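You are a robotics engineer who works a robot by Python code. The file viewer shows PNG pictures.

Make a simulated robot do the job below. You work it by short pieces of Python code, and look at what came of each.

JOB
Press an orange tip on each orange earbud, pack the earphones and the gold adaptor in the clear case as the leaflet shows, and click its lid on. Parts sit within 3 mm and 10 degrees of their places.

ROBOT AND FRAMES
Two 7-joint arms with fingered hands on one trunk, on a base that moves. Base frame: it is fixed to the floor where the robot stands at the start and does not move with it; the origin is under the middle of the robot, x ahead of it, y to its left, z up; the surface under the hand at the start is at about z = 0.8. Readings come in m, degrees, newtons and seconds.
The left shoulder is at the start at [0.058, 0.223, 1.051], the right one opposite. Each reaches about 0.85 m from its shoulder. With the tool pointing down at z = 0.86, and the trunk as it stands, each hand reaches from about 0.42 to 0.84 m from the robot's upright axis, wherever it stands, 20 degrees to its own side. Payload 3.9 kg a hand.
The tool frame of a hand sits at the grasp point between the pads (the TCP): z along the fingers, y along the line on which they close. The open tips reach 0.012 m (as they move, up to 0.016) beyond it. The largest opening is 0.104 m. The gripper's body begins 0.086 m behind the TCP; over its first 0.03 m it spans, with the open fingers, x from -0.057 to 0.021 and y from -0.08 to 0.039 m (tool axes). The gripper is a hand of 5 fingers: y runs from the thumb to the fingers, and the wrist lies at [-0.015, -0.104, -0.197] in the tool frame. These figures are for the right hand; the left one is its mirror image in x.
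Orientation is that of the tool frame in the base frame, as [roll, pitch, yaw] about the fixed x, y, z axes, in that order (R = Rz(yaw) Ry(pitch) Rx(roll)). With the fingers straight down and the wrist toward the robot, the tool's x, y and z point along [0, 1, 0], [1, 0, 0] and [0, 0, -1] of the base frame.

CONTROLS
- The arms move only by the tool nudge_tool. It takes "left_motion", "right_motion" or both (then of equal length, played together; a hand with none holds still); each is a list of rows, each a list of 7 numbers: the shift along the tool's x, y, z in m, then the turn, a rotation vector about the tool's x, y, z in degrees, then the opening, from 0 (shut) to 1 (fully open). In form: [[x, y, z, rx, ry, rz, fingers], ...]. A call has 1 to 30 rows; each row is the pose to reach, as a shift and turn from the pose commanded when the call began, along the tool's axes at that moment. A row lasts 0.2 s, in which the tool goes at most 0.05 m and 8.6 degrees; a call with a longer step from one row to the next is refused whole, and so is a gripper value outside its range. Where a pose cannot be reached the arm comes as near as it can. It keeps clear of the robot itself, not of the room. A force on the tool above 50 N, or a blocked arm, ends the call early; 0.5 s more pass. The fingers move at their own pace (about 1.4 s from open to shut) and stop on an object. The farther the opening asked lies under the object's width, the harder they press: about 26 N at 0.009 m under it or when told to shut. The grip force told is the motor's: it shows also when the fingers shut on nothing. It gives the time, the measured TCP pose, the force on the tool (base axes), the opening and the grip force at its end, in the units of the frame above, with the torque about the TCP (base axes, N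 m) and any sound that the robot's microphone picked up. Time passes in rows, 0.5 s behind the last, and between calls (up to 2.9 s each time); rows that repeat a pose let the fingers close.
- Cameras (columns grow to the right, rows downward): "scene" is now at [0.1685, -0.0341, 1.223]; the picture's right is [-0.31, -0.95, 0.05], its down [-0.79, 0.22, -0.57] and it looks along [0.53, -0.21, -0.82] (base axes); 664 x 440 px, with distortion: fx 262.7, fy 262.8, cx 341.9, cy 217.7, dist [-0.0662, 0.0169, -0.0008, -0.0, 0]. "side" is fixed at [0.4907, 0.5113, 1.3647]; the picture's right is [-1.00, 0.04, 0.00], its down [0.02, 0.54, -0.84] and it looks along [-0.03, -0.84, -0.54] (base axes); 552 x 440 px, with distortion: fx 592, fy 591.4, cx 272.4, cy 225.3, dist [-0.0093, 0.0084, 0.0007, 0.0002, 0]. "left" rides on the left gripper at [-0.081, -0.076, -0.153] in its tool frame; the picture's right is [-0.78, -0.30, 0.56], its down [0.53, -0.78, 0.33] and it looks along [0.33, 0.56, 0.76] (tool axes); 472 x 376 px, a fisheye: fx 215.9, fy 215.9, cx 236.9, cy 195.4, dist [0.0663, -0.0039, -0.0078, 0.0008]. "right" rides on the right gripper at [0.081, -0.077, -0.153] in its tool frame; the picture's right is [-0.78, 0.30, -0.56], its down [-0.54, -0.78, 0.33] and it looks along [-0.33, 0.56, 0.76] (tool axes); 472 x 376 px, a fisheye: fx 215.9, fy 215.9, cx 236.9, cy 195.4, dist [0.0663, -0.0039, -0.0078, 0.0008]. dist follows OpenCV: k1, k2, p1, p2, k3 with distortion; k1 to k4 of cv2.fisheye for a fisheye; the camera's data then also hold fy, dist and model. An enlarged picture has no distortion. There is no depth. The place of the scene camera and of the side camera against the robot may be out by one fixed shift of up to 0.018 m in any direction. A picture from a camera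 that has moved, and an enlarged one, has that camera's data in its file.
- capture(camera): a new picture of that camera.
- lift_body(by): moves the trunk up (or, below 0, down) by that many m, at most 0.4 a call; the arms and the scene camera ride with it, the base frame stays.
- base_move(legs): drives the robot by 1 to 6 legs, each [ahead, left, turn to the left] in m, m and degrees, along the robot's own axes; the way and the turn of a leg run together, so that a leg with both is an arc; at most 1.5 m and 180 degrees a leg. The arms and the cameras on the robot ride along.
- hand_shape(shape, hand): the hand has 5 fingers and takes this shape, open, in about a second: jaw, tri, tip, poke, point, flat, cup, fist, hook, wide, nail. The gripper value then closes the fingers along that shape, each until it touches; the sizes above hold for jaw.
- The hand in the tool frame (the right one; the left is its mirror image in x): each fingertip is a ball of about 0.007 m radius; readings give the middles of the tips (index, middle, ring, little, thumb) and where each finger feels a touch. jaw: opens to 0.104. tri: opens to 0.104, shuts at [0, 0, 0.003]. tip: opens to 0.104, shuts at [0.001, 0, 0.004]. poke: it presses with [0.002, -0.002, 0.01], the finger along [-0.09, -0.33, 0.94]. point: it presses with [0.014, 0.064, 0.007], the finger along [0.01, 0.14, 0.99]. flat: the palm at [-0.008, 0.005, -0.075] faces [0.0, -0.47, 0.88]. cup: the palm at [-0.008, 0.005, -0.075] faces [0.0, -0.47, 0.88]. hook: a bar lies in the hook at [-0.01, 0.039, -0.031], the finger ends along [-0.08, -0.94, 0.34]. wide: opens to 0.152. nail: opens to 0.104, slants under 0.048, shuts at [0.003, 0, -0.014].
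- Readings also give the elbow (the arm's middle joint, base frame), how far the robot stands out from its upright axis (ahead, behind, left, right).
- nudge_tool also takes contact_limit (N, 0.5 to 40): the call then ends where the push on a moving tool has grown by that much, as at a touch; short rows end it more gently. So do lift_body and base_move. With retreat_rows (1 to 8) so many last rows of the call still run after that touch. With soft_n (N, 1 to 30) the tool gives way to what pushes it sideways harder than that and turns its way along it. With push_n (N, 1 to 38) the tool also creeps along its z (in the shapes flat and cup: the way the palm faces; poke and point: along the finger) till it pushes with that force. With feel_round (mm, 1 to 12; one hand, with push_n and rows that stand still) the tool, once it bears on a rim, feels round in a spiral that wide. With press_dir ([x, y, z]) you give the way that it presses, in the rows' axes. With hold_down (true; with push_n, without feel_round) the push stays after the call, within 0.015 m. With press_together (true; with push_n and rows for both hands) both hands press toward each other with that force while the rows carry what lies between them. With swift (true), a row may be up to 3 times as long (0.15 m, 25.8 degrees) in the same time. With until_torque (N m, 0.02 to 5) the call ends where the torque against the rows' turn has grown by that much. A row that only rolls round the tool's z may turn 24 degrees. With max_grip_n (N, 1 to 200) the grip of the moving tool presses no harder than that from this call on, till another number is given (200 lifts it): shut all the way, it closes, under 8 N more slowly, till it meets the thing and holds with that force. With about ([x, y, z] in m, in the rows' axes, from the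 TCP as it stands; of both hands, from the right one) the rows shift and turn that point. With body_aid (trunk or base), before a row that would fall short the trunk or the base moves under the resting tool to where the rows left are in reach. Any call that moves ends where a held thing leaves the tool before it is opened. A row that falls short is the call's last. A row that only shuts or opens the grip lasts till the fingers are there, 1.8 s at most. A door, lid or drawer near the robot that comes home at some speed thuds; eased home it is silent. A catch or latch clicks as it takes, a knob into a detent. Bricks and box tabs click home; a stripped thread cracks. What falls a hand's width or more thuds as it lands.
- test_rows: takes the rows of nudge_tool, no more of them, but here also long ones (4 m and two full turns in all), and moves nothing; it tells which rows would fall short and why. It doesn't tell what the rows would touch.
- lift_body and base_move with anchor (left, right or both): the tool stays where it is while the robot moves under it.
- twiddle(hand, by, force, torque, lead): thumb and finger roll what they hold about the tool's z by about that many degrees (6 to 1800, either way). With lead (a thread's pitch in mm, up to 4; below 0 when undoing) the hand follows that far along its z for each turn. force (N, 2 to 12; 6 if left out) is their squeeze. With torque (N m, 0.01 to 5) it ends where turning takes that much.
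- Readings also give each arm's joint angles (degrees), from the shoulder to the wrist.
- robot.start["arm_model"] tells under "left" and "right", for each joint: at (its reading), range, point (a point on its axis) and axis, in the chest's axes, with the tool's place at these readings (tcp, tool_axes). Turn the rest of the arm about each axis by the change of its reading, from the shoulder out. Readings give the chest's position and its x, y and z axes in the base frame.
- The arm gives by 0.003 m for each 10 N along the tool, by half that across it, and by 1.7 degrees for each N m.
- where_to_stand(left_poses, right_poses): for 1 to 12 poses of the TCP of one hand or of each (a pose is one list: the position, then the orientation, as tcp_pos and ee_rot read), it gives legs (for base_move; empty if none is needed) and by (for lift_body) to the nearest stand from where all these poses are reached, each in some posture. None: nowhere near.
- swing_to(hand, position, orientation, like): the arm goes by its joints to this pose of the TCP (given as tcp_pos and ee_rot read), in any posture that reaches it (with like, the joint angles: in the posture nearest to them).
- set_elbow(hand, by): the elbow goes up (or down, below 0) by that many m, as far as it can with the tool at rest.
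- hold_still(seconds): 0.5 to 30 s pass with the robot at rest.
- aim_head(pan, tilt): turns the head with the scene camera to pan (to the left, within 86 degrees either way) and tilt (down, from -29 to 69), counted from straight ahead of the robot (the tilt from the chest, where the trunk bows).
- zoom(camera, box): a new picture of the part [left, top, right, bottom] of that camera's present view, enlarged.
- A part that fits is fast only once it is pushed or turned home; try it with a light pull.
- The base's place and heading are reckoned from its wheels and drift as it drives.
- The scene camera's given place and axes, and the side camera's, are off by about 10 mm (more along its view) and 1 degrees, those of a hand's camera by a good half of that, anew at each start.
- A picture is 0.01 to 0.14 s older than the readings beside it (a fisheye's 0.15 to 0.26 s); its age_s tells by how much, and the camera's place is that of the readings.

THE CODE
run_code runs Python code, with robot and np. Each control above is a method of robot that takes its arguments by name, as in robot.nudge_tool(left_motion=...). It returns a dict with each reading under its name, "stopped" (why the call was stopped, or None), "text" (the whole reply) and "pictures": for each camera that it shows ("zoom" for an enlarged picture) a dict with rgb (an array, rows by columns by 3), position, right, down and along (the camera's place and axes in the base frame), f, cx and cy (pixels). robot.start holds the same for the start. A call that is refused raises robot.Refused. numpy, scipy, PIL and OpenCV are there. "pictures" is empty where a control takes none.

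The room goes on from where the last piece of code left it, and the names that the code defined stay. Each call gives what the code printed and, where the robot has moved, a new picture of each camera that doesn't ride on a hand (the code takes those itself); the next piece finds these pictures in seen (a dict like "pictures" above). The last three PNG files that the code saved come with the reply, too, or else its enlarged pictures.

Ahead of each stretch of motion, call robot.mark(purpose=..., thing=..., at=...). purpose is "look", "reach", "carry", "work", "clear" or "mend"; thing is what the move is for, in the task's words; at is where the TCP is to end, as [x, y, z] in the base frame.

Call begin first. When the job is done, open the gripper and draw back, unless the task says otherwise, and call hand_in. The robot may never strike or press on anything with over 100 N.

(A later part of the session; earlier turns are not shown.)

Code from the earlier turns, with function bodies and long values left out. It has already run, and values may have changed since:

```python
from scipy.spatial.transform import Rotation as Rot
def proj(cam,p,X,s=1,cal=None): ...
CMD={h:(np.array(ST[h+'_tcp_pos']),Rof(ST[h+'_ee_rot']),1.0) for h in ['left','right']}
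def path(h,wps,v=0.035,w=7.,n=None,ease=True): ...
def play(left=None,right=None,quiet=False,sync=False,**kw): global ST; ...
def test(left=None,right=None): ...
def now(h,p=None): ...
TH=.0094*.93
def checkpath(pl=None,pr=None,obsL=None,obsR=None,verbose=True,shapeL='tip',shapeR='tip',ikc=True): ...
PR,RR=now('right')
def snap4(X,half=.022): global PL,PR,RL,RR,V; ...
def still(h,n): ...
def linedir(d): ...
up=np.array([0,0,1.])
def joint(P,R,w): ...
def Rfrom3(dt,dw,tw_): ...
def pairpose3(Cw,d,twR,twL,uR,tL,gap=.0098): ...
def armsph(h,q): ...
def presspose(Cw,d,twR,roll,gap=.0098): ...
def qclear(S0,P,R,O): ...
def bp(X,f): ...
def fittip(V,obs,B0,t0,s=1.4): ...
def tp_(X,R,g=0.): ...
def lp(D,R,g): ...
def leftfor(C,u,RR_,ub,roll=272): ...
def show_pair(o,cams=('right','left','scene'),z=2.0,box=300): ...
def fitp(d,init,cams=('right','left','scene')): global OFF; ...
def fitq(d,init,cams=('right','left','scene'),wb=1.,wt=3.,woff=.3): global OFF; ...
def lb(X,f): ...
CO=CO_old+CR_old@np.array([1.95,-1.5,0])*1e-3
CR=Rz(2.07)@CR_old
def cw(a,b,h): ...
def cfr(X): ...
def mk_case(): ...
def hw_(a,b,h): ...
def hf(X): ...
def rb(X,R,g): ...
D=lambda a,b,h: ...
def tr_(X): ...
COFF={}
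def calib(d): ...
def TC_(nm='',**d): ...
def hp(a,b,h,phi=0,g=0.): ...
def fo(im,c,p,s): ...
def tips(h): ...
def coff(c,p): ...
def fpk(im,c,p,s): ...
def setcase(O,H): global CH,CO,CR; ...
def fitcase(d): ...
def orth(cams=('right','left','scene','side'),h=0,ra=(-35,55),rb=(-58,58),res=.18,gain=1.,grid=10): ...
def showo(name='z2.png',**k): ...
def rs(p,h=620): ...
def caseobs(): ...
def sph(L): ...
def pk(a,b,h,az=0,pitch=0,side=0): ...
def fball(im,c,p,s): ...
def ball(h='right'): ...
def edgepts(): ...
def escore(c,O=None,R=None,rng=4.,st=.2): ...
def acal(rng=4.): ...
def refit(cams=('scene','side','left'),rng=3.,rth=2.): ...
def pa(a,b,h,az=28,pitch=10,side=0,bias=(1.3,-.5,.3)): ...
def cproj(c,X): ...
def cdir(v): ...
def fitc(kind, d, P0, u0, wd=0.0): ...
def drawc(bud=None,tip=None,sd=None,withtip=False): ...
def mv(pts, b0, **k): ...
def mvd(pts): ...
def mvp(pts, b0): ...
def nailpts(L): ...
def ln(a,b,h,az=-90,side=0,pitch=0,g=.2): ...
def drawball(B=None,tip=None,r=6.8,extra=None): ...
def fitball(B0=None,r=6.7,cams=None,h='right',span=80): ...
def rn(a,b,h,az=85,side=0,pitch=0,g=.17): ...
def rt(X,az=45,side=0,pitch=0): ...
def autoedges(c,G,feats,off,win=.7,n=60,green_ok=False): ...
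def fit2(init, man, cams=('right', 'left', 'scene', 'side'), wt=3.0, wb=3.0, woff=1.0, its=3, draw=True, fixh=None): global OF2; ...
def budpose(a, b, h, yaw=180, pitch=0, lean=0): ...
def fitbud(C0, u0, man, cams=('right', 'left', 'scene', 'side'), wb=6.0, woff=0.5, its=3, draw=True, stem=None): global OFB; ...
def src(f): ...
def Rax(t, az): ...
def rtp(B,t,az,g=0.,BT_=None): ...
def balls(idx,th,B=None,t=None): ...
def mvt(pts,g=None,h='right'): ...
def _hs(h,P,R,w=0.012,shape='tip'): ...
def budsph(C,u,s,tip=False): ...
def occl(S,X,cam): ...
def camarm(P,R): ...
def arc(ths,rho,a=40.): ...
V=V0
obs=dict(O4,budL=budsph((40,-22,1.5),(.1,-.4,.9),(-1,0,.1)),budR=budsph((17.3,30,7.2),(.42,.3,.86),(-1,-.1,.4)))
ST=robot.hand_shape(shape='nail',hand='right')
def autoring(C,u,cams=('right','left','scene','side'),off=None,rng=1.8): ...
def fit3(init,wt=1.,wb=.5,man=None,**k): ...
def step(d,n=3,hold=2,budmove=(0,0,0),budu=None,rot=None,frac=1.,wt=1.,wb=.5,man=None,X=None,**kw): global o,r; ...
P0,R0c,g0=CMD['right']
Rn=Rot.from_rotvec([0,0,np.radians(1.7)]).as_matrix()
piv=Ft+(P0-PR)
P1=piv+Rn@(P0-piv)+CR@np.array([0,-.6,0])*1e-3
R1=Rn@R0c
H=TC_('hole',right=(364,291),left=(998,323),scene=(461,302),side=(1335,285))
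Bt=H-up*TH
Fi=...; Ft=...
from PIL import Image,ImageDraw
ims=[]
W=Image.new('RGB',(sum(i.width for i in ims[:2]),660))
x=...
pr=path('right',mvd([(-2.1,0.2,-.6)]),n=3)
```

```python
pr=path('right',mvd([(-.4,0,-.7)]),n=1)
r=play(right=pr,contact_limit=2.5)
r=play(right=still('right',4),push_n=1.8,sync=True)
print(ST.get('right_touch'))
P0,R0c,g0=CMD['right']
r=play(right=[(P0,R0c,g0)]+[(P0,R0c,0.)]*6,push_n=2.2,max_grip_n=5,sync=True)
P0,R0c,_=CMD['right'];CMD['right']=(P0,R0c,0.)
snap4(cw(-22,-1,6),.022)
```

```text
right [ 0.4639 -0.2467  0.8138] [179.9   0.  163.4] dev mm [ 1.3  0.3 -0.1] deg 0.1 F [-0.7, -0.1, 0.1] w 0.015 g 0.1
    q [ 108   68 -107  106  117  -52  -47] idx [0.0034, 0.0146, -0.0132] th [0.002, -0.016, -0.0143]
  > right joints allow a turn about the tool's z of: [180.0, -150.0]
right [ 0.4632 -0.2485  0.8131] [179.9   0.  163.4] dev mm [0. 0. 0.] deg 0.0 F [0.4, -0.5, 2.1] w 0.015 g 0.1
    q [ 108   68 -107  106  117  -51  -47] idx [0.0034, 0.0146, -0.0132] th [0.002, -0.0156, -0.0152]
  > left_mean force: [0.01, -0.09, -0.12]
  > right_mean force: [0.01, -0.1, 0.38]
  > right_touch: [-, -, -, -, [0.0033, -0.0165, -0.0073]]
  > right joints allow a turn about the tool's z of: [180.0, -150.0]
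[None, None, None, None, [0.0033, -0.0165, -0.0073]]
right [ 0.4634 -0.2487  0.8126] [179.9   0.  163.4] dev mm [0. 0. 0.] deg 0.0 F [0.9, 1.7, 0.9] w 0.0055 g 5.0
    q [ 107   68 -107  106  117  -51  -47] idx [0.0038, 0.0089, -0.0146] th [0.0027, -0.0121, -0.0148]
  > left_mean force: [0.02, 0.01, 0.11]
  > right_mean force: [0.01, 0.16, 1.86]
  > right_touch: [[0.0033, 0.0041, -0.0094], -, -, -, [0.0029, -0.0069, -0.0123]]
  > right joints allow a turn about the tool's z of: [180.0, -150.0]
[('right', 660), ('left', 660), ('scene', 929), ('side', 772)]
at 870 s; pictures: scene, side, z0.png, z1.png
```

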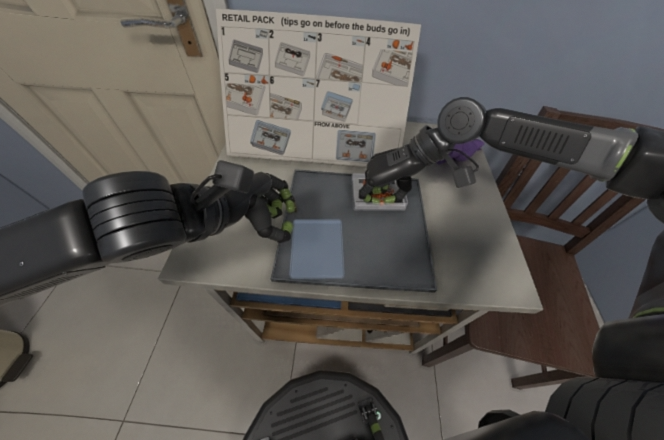

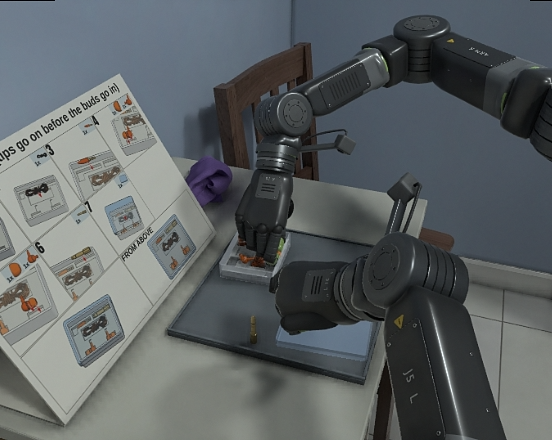

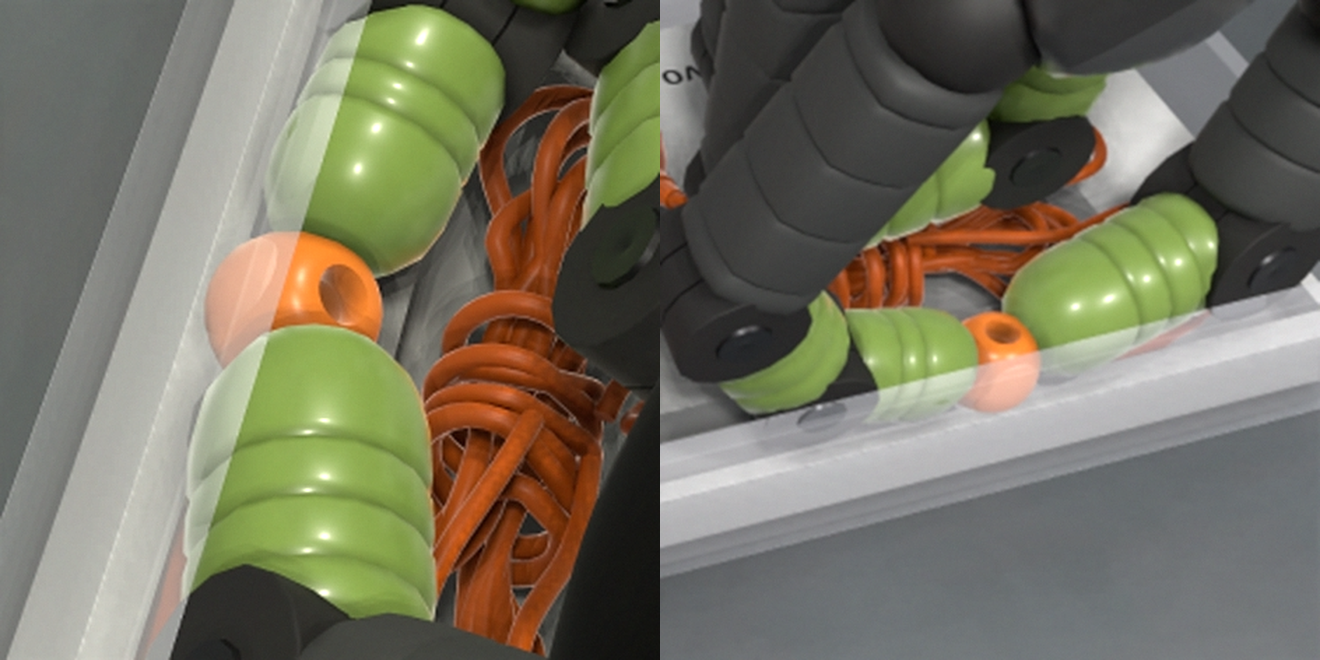

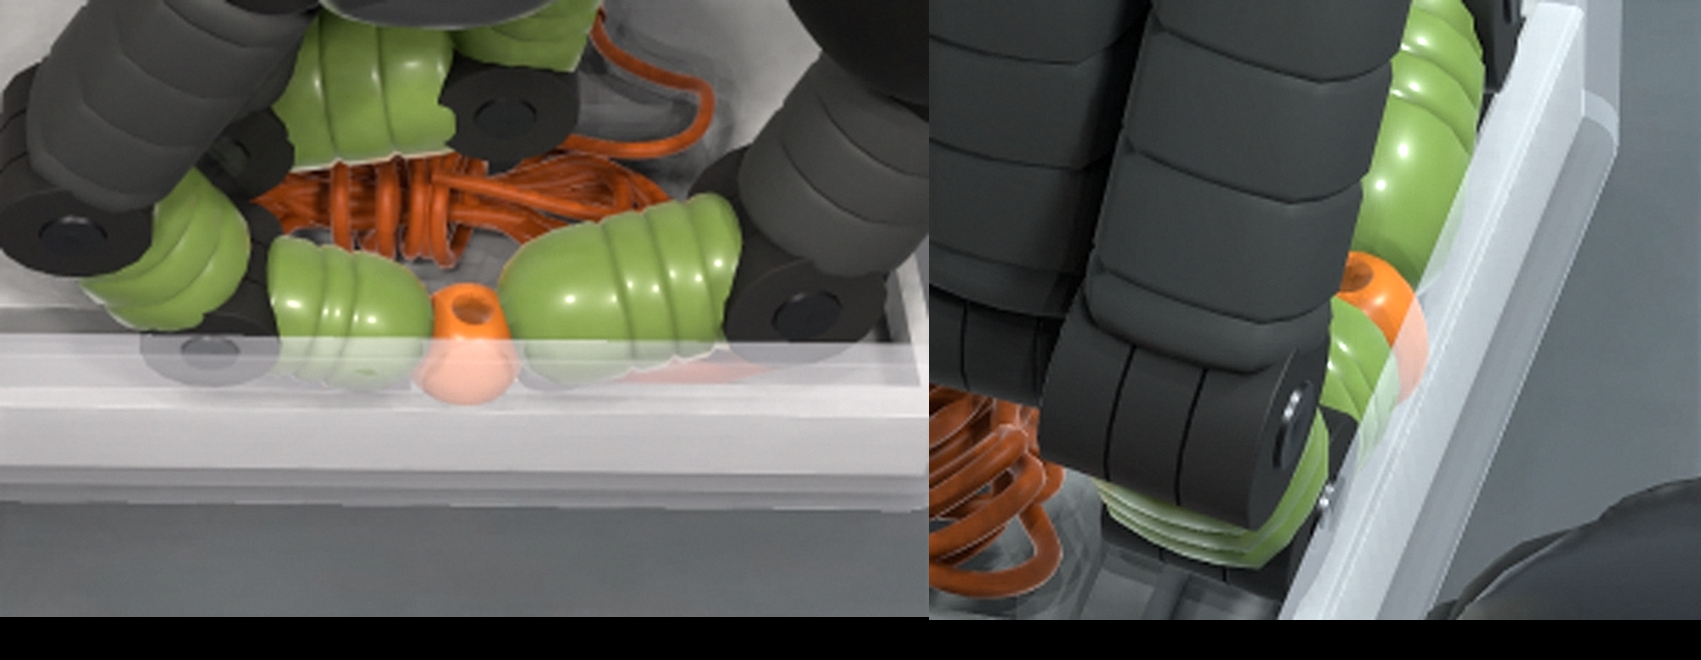

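```python
H=TC_('hole',right=(344,294),left=(1000,332),scene=(471,310),side=(1356,278))
Pk,Rk=now('right');BT=(H-up*TH-Pk)@Rk;print(BT)
tR=np.array([.33,.03,.94]);uR=np.array([.48,.13,.87]);N=np.array([25.9,31.8,17.8])
pr=path('right',mvd([(.6,0,5),(1.5,0,15)])+[rtp((0,14,27),(.14,.01,1),90),rtp(N+np.array([2.2,.3,6.6]),tR,90)],v=.007,w=5)
ob={k:v for k,v in obs.items() if k!='budR'}
checkpath(None,pr,None,dict(obs),shapeL='nail',shapeR='nail');test(right=pr)
pz=pr+[rtp((19.5,29,14),(.26,0,.966),90)]
test(right=pz)
```

```text
hole [-23.6  -2.3   8.6] [-0.6 -0.5  0.3  0.1  0.1  0.  -0.9 -0.2]
[ 0.0029 -0.0029 -0.0074]
13 rows {'r-case': (-0.1, 0), 'r-lid': (59.9, 0), 'r-leaf': (30.9, 12), 'r-adap': (111.5, 10), 'r-budL': (5.5, 0), 'r-budR': (2.0, 0), 'r-low': (16.2, 0), 'r-ikerr': (-0.0, 12), 'r-margin': (31.5, 12), 'r-tab': (135.0, 7), 'hands': (128.5, 6)} {'left': [82, 33, -74, 126, 51, -65, 90], 'right': [86, 48, -73, 74, 118, -84, -44]}
every row is in reach
right fingertips at the last pose, as now bent (base frame): [[0.522, -0.219, 0.85], [0.544, -0.236, 0.887], [0.56, -0.244, 0.887], [0.572, -0.247, 0.889], [0.518, -0.239, 0.851]]
every row is in reach
right fingertips at the last pose, as now bent (base frame): [[0.513, -0.22, 0.84], [0.531, -0.237, 0.878], [0.548, -0.245, 0.88], [0.559, -0.249, 0.883], [0.508, -0.24, 0.841]]
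at 870 s; pictures: scene, side
```

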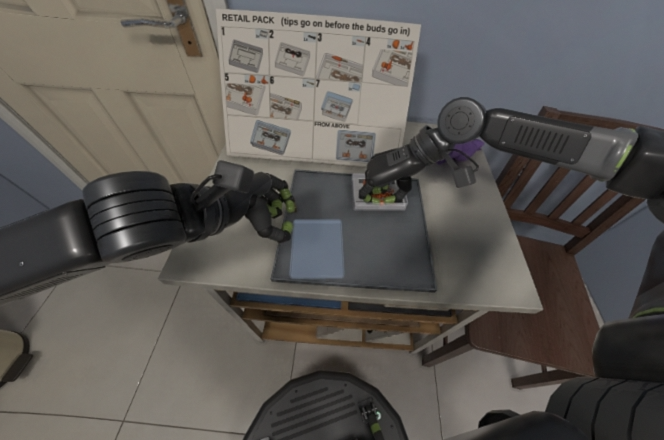

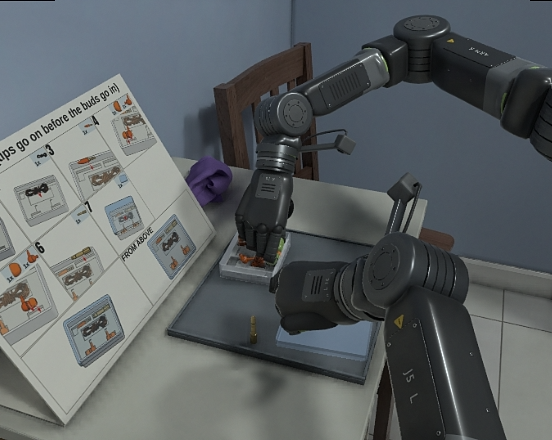

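```python
robot.mark(purpose='carry',thing='second orange tip, to the right earbud',at=pr[-1][0].round(4).tolist())
r=play(right=pr+[pr[-1]]*2)
snap4(cw(10,5,0),.05);refit();snap4(cw(24,31,17),.02)
```

```text
right [ 0.5199 -0.2279  0.8353] [-178.1  -19.3  163.5] dev mm [ 0.7  1.1 -1.3] deg 0.3 F [0.4, 0.6, 0.7] w 0.0057 g 5.3
    q [ 103   49 -101   75  134  -73  -50] idx [0.0048, 0.0094, -0.0127] th [0.0027, -0.0121, -0.0148]
  > left_mean force: [-0.02, -0.28, 0.07]
  > right_mean force: [0.07, -0.19, -0.27]
  > right_touch: [[0.0019, 0.0042, -0.0097], -, -, -, [0.003, -0.0073, -0.0125]]
  > right joints allow a turn about the tool's z of: [210.0, -60.0]
[('right', 660), ('left', 660), ('scene', 929), ('side', 772)]
case moved [ 0.09 -0.41  0.01] score 272 CH -16.1
offsets right [ 2. -3.] (46) | left [0.2 0.6] (79) | scene [-1.2  0. ] (98) | side [0.2 0. ] (86)
[('right', 660), ('left', 660), ('scene', 929), ('side', 772)]
at 873 s; pictures: scene, side, z0.png, z1.png
```

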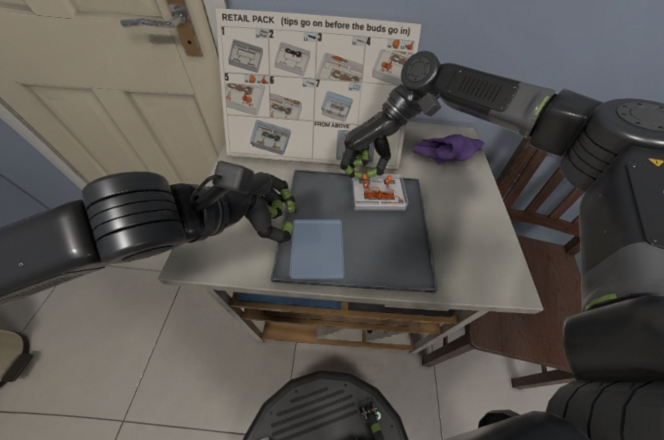

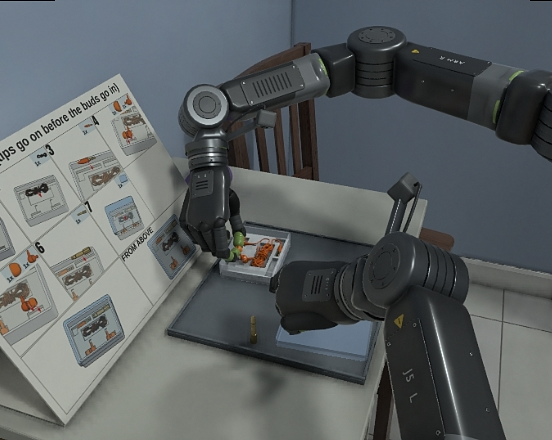

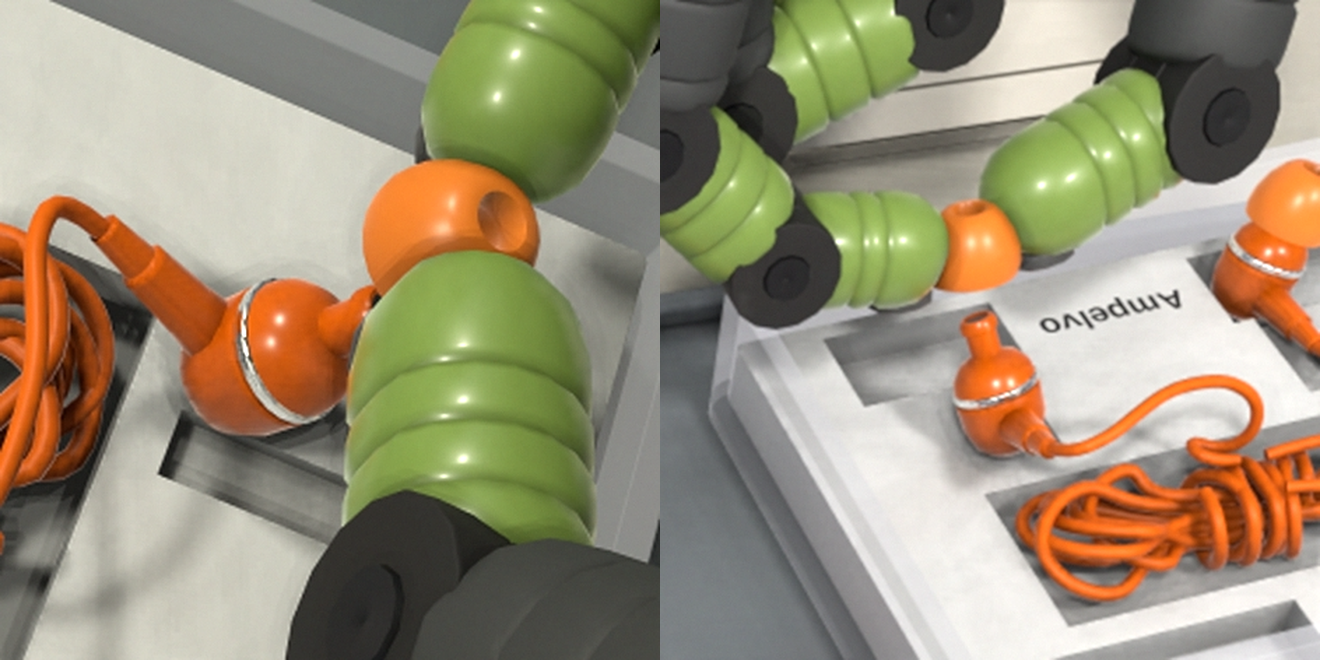

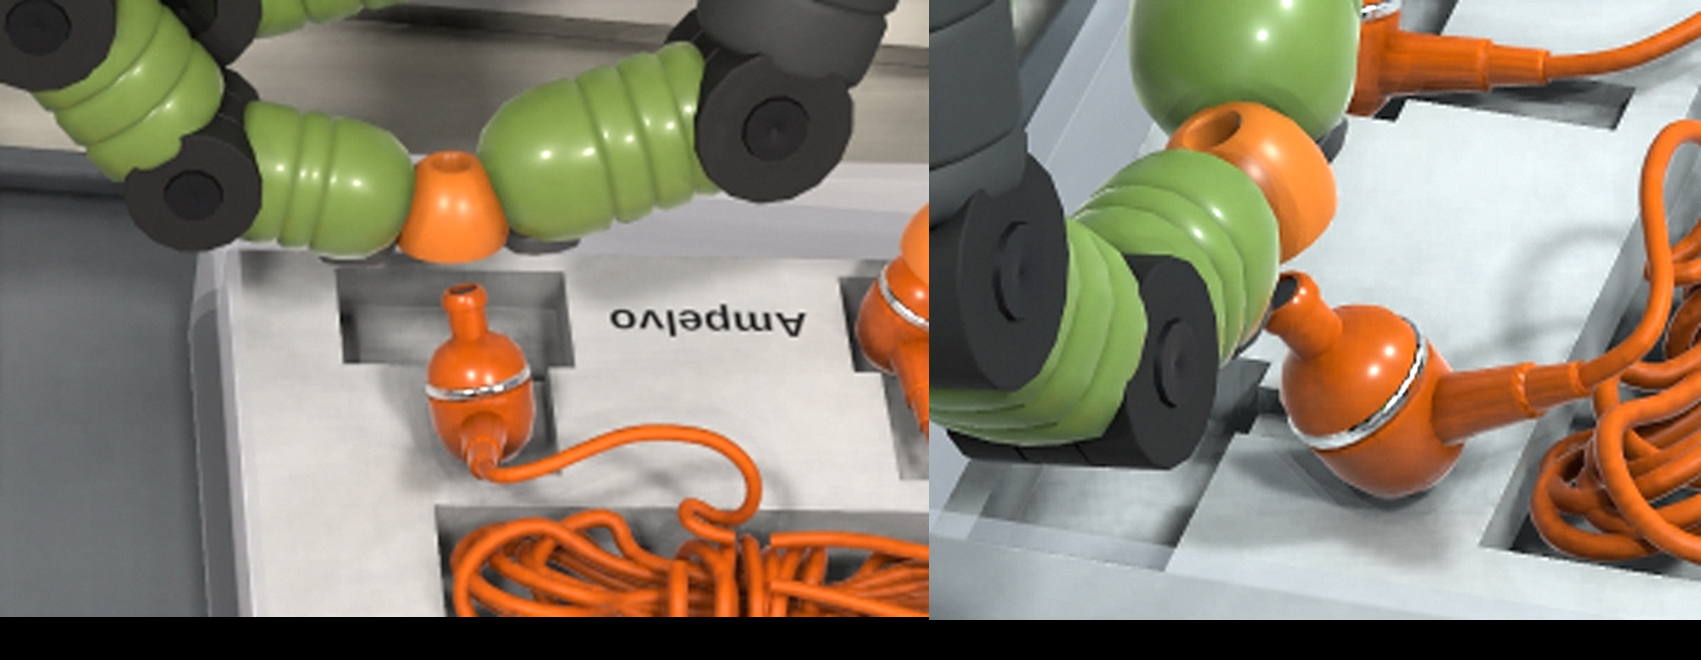

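```python
OF2={}
Pk,Rk=now('right')
man={('tip','right'):{'hole':[(503,221)]},('tip','left'):{'hole':[(968,208)],'sil':[(945,287),(975,293),(1003,287),(1018,268),(1019,240)]},('tip','scene'):{'hole':[(453,161)],'sil':[(400,243),(418,258),(452,263),(487,258),(506,240)]},('tip','side'):{'hole':[(1213,128)],'sil':[(1295,119),(1322,150),(1336,195),(1327,232),(1290,260)]},
('bud','left'):{'end':[(979,315)]},('bud','scene'):{'end':[(464,290)]},('bud','side'):{'end':[(1283,294)]}}
o=fit2({'tip':(Pk+Rk@BT,-Rk[:,2]),'bud':(cw(20,30,7),cdir(uR))},man,wt=1.,wb=1.,woff=.15)
m={('bud',c):{'ring':p} for c,p in autoring(*o['bud']).items()}
for k,v in man.items(): m.setdefault(k,{}).update(v)
o=fit2(o,m,wt=1.,wb=.5,woff=.2)
```

```text
n {'tri': 23, 'tle': 29, 'tsc': 33, 'tsi': 15, 'bri': 48, 'ble': 63, 'bsc': 67, 'bsi': 53} med 0.40 off [[1.5, -3.2], [-0.2, 0.6], [-1.2, -0.1], [0.2, 0.0]]
tip [27.6 32.4 24.8] [0.325 0.074 0.943] bud [21.2 27.4  7.1] [0.492 0.229 0.84 ] noz [27.3 30.2 17.4]
nozzle end depth in tip -7.23 lateral (a,b) [ 2.02 -1.71] angle 14.4 tip in tool [ 3.  -4.3 -8.1] [ 0.004  0.043 -0.999]
n {'tri': 24, 'tle': 29, 'tsc': 34, 'tsi': 16, 'bri': 45, 'ble': 63, 'bsc': 67, 'bsi': 56} med 0.35 off [[1.5, -3.2], [-0.2, 0.6], [-1.2, -0.1], [0.2, 0.1]]
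tip [27.6 32.4 24.7] [0.325 0.078 0.943] bud [21.3 27.4  7. ] [0.491 0.23  0.84 ] noz [27.3 30.2 17.4]
nozzle end depth in tip -7.24 lateral (a,b) [ 2.   -1.66] angle 14.2 tip in tool [ 3.  -4.4 -8.1] [ 0.004  0.046 -0.999]
at 873 s; pictures: z2.png
```

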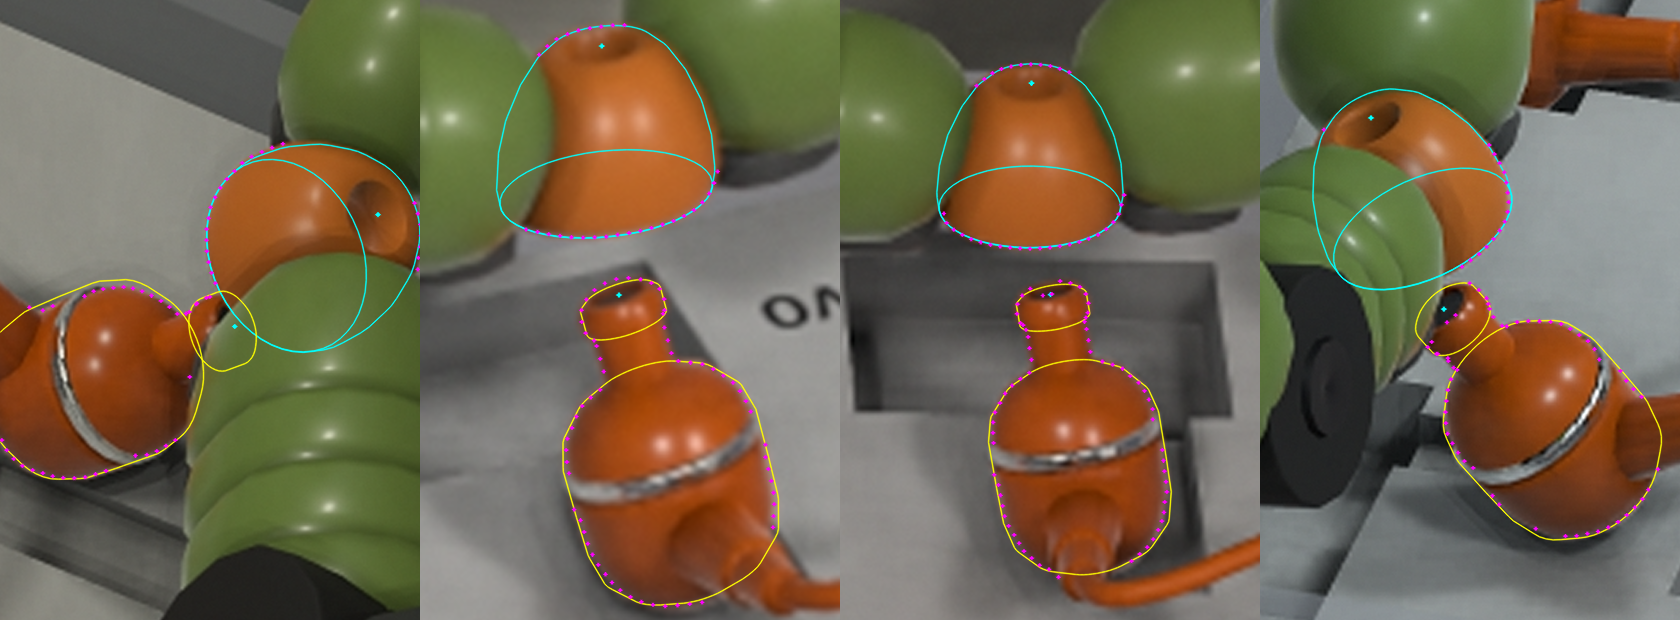

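```python
robot.mark(purpose='work',thing='orange tip, pressed on the right earbud',at=(CMD['right'][0]+CR@np.array([-6,-5,-11])*1e-3).round(4).tolist())
step((.2,-2.1,-5.9),n=4,contact_limit=2.2)
```

```text
right [ 0.5179 -0.2305  0.8298] [-178.1  -19.2  163.6] dev mm [-0.9  0.5 -0.9] deg 0.3 F [-0.4, -0.4, -1.3] w 0.0057 g 4.7
    q [ 105   49 -104   76  135  -72  -51] idx [0.0048, 0.0094, -0.0127] th [0.0027, -0.0121, -0.0148]
  > left_mean force: [0.03, -0.27, 0.15]
  > right_mean force: [0.12, -0.38, -0.06]
  > right_touch: [[0.0026, 0.0034, -0.0102], -, -, -, [0.0033, -0.007, -0.0134]]
  > right joints allow a turn about the tool's z of: [210.0, -60.0]
F case [ 0.2 -0.3 -0.1]
[('right', 660), ('left', 660), ('scene', 929), ('side', 772)]
ring {'right': 7, 'left': 6, 'scene': 7, 'side': 6}
n {'tri': 17, 'tle': 23, 'tsc': 26, 'tsi': 12, 'bri': 46, 'ble': 54, 'bsc': 60, 'bsi': 48} med 0.52 off [[1.1, -3.0], [0.1, 0.6], [-1.3, -0.2], [0.3, 0.0]]
tip [28.  30.2 18.4] [0.324 0.09  0.942] bud [19.7 28.   7. ] [0.45  0.294 0.843] noz [25.2 31.6 17.3]
nozzle end depth in tip -1.74 lateral (a,b) [-2.18  1.57] angle 14.9 tip in tool [ 2.8 -4.1 -8. ] [ 0.004  0.061 -0.998]
at 874 s; pictures: scene, side, z0.png, z1.png, z2.png
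```

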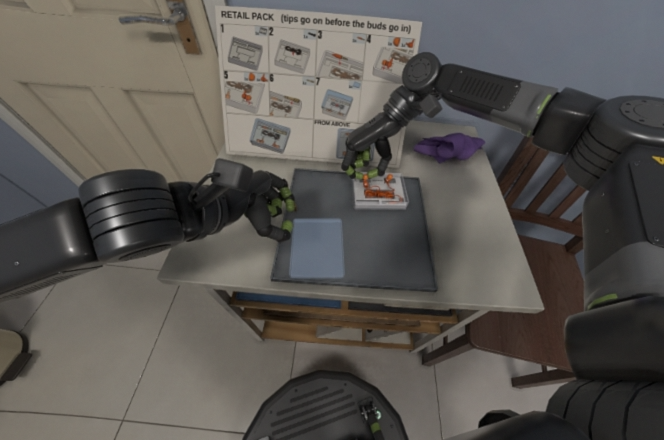

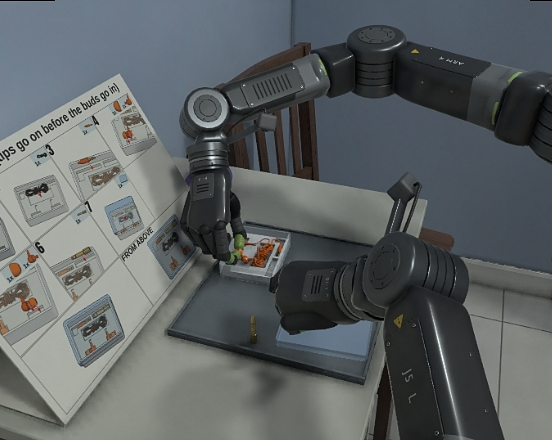

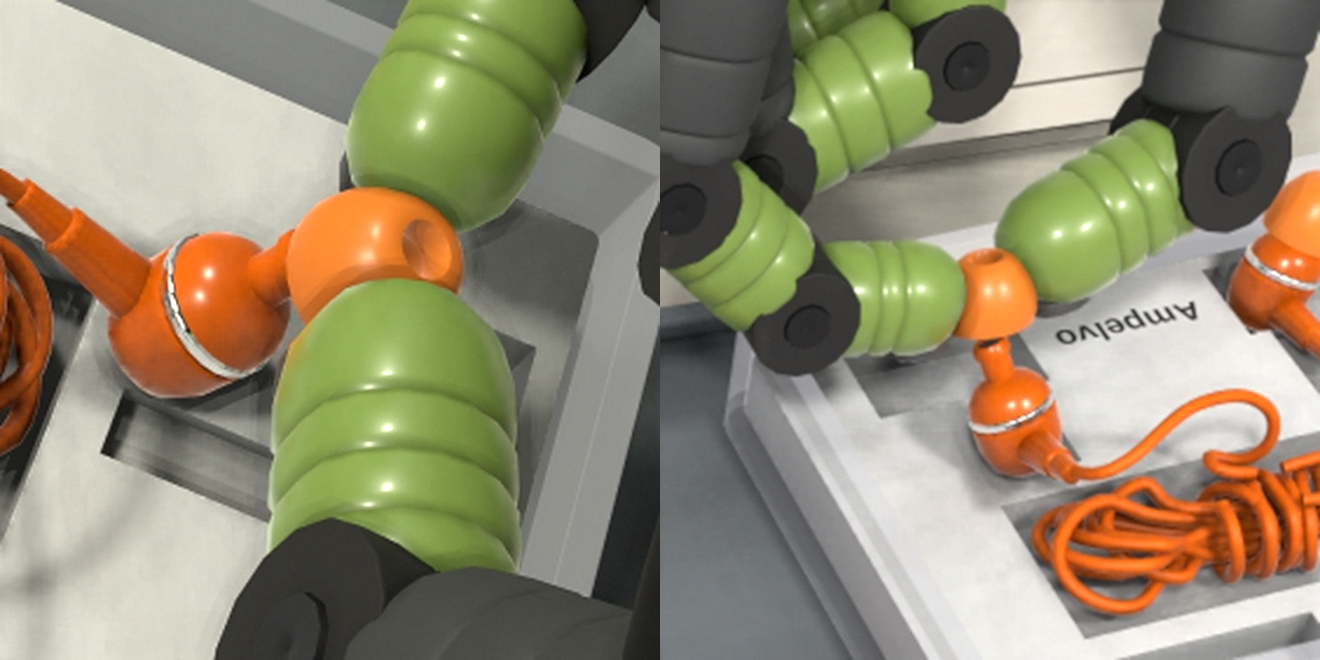

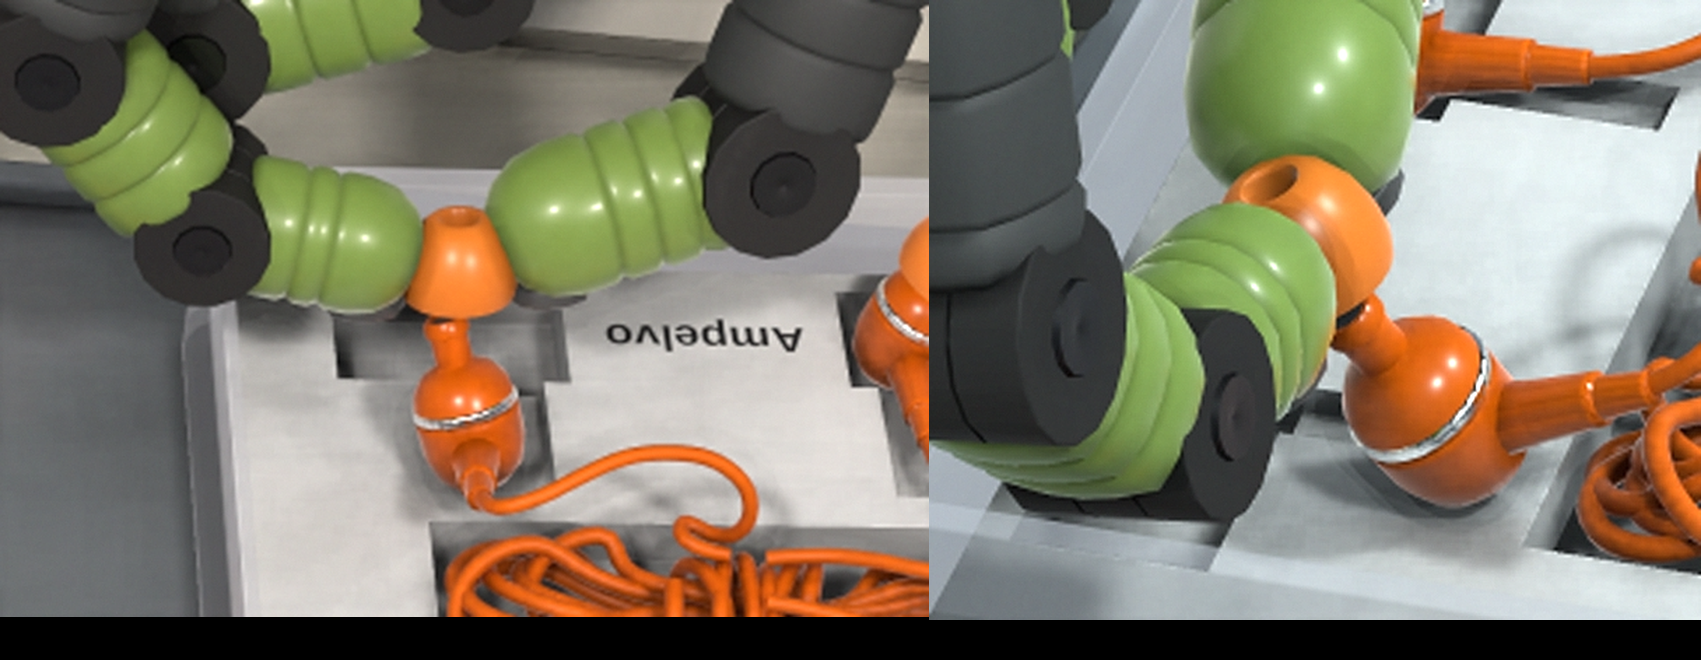

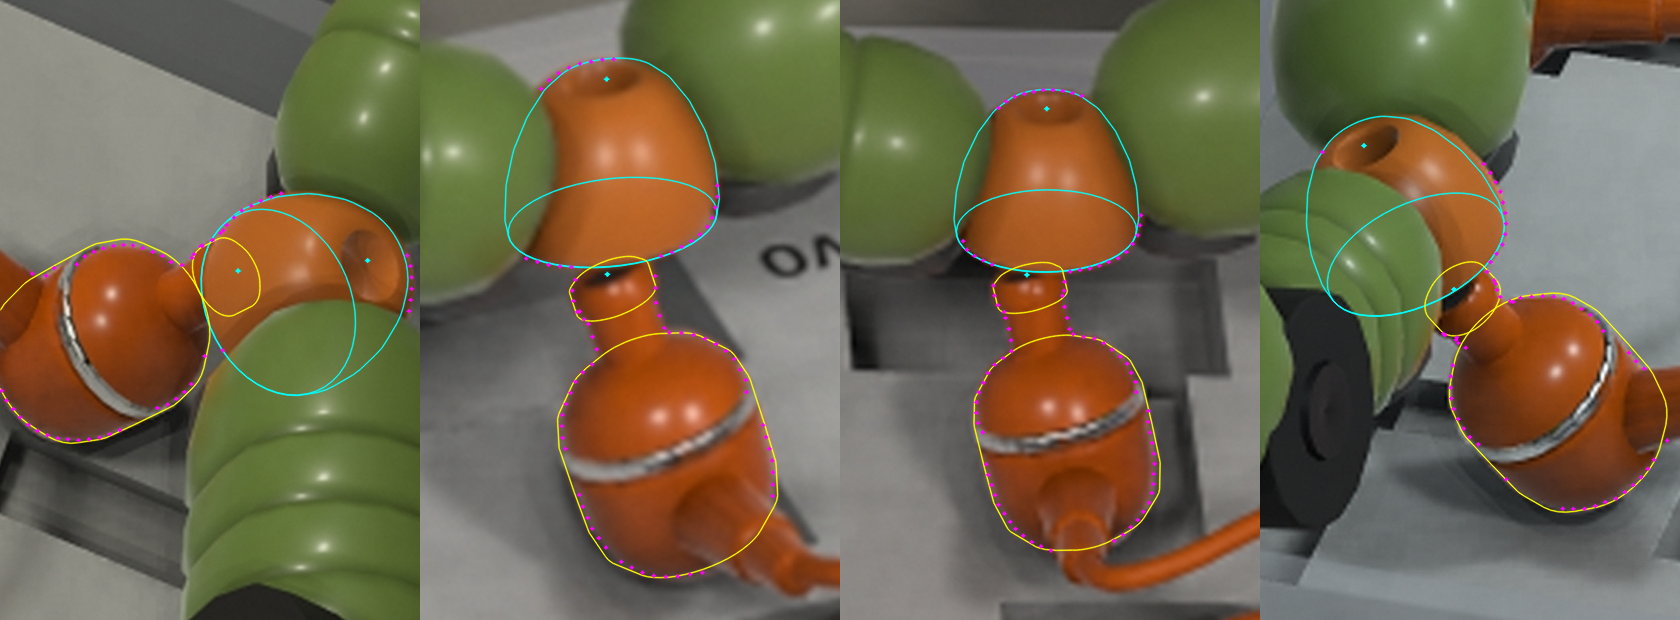

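```python
import io,contextlib
def meas(X=None,quiet=True):
    global o
    with contextlib.redirect_stdout(io.StringIO()):
        snap4(o['tip'][0]-up*.003 if X is None else X,.02)
        o=fit3({'tip':o['tip'],'bud':o['bud']});o=fit3({'tip':o['tip'],'bud':o['bud']})
    B,t=o['tip'];C,u=o['bud'];N=C+u*.0123;d=N-B;lat=d-t*(d@t)
    print('t %.1f'%ST['time'] if 'time' in ST else '','tip',cfr(B),'bud',cfr(C),(u@CR).round(2),'noz',cfr(N),'depth %.2f'%(d@t*1e3),'lat',(lat@CR*1e3).round(1),'ang %.1f'%np.degrees(np.arccos(u@t)))
    return lat@CR*1e3,d@t*1e3
meas()
for i in range(3):
    ST=robot.hold_still(seconds=.5);meas()
```

```text
tip [28.1 30.  18.2] bud [19.9 27.8  6.8] [0.45 0.3  0.84] noz [25.4 31.5 17.1] depth -1.76 lat [-2.1  1.7  0.5] ang 14.2
 tip [28.  29.9 18. ] bud [20.1 27.8  6.6] [0.46 0.3  0.84] noz [25.8 31.5 16.8] depth -1.63 lat [-1.8  1.8  0.4] ang 14.6
 tip [28.1 29.8 17.8] bud [20.3 27.7  6.3] [0.46 0.3  0.84] noz [25.9 31.3 16.6] depth -1.66 lat [-1.7  1.7  0.4] ang 14.8
 tip [28.4 29.8 17.6] bud [20.5 27.6  6.1] [0.46 0.3  0.84] noz [26.1 31.3 16.3] depth -1.70 lat [-1.7  1.7  0.4] ang 14.9
at 876 s; pictures: scene, side, z0.png, z1.png, z2.png
```

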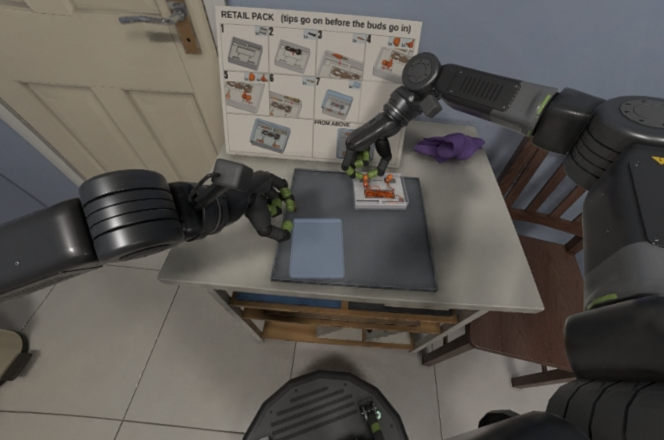

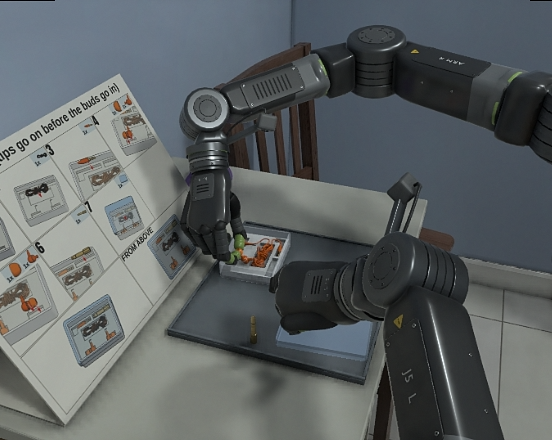

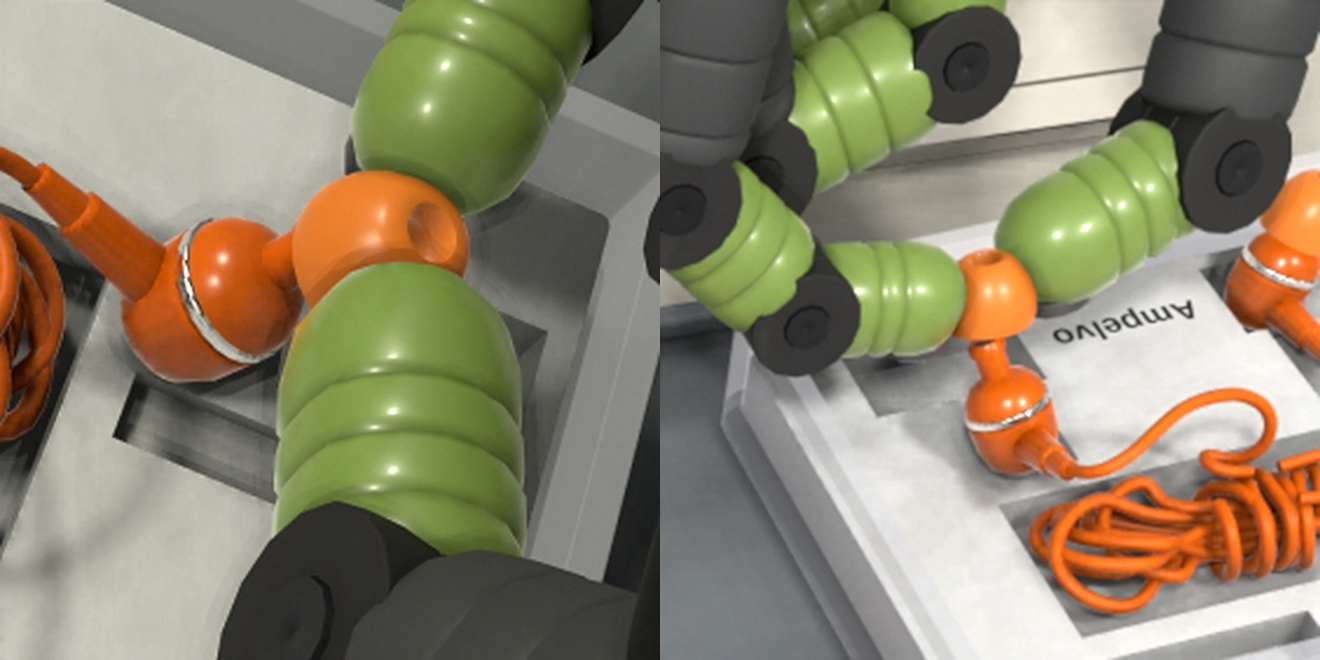

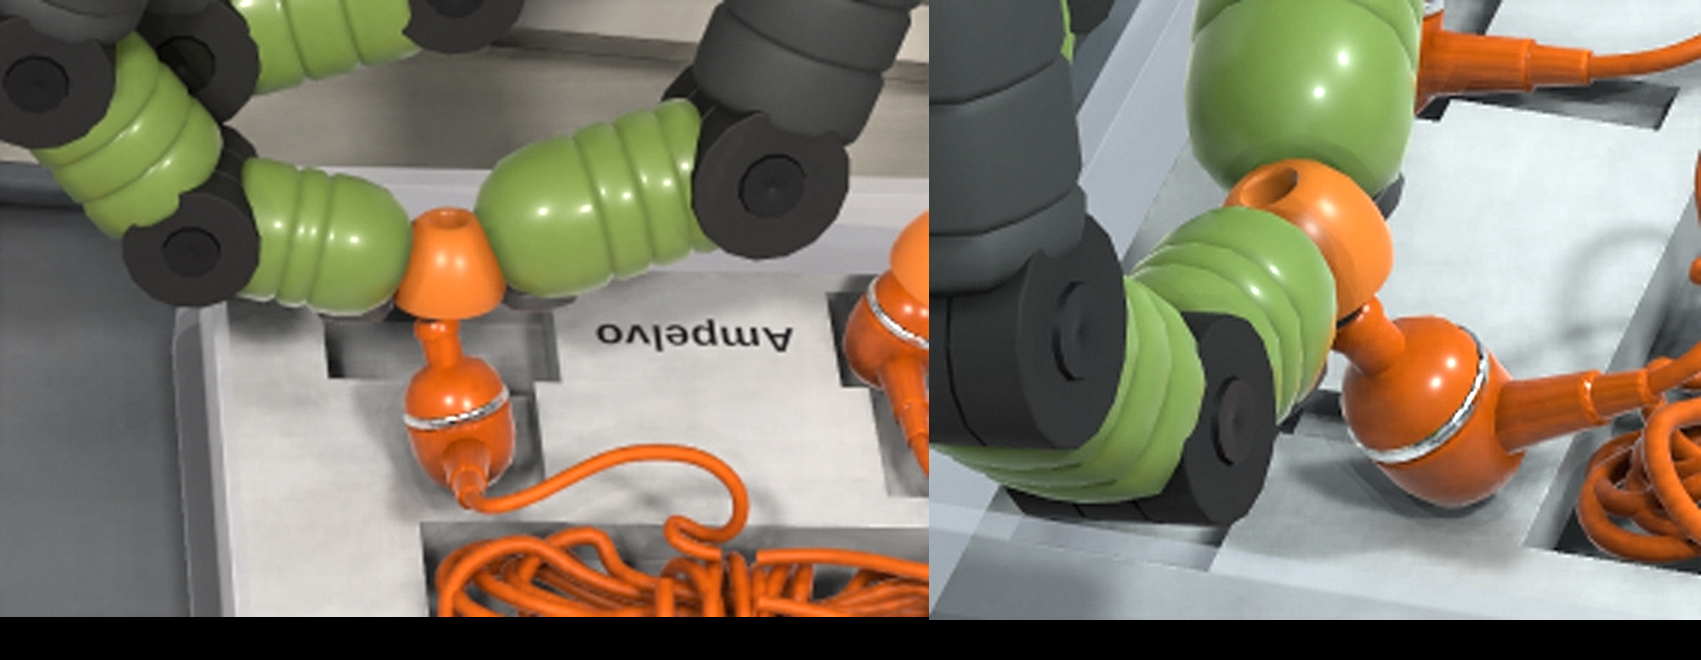

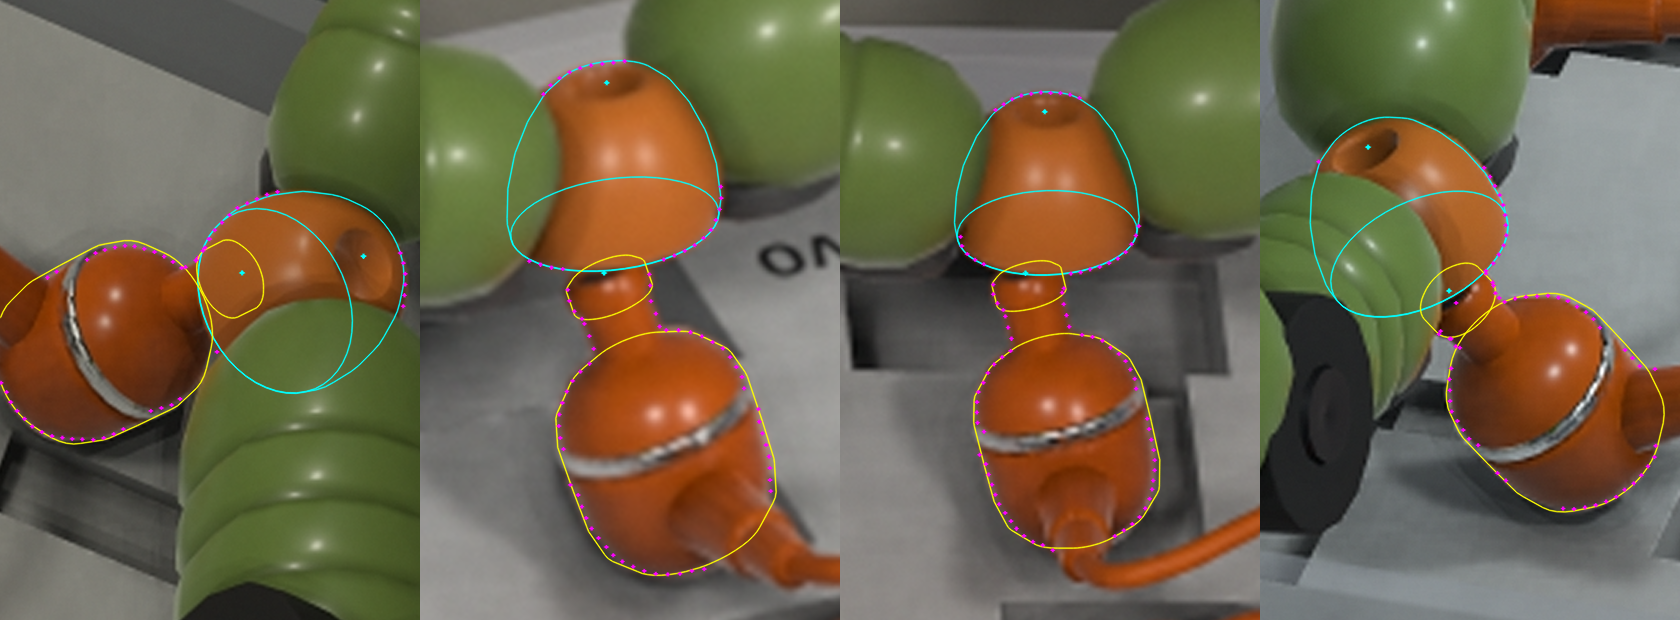

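```python
OF0={'right':np.array([1.3,-3.1]),'left':np.array([-.1,.6]),'scene':np.array([-1.2,-.1]),'side':np.array([.2,.05])}
OF2={k:v.copy() for k,v in OF0.items()}
o={k:(v[0]+CR@np.array([-.4,.3,.7])*1e-3,v[1]) for k,v in o.items()}
def qstep(d,**kw):
    global OF2
    OF2={k:v.copy() for k,v in OF0.items()}
    with contextlib.redirect_stdout(io.StringIO()) as f: step(d,**kw)
    s=f.getvalue().splitlines();print([l for l in s if l.startswith(('F case','  > heard','  > stop','STOP','right ['))]);print('\n'.join(s[-2:]))
    B,t=o['tip'];C,u=o['bud'];d=C+u*.0123-B;lat=d-t*(d@t)
    return lat@CR*1e3,d@t*1e3
t_=o['tip'][1]@CR
lat,dep=qstep(np.array([-1.9,1.7,.5])-t_*.5,n=2,contact_limit=2.2)
if np.linalg.norm(lat)<.9:
    lat,dep=qstep(lat-t_*(-dep+.7),n=2,contact_limit=2.2,frac=.7)
```

```text
['right [ 0.5185 -0.2264  0.8307] [-178.1  -19.1  163.5] dev mm [ 1.2  2.5 -0. ] deg 0.4 F [-0.6, 0.2, -0.1] w 0.0057 g 5.4', 'F case [0.2 0.3 0.1]']
tip [25.9 31.6 18.8] [0.328 0.107 0.938] bud [18.6 28.   6.8] [0.506 0.257 0.823] noz [24.8 31.1 16.9]
nozzle end depth in tip -2.11 lateral (a,b) [-0.34 -0.25] angle 14.9 tip in tool [ 1.5 -3.5 -7.7] [-0.002  0.078 -0.997]
['right [ 0.5162 -0.2271  0.828 ] [-178.1  -19.1  163.5] dev mm [ 0.3  2.  -0.2] deg 0.4 F [-0.3, 0.1, 0.4] w 0.0057 g 4.6', 'F case [ 0.1 -0.5  0. ]']
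tip [24.  31.  15.7] [0.337 0.102 0.936] bud [14.9 25.8  6.4] [0.643 0.374 0.669] noz [22.8 30.4 14.7]
nozzle end depth in tip -1.43 lateral (a,b) [-0.7  -0.38] angle 28.3 tip in tool [ 1.9 -3.5 -9. ] [-0.009  0.073 -0.997]
at 878 s; pictures: scene, side, z0.png, z1.png, z2.png
```

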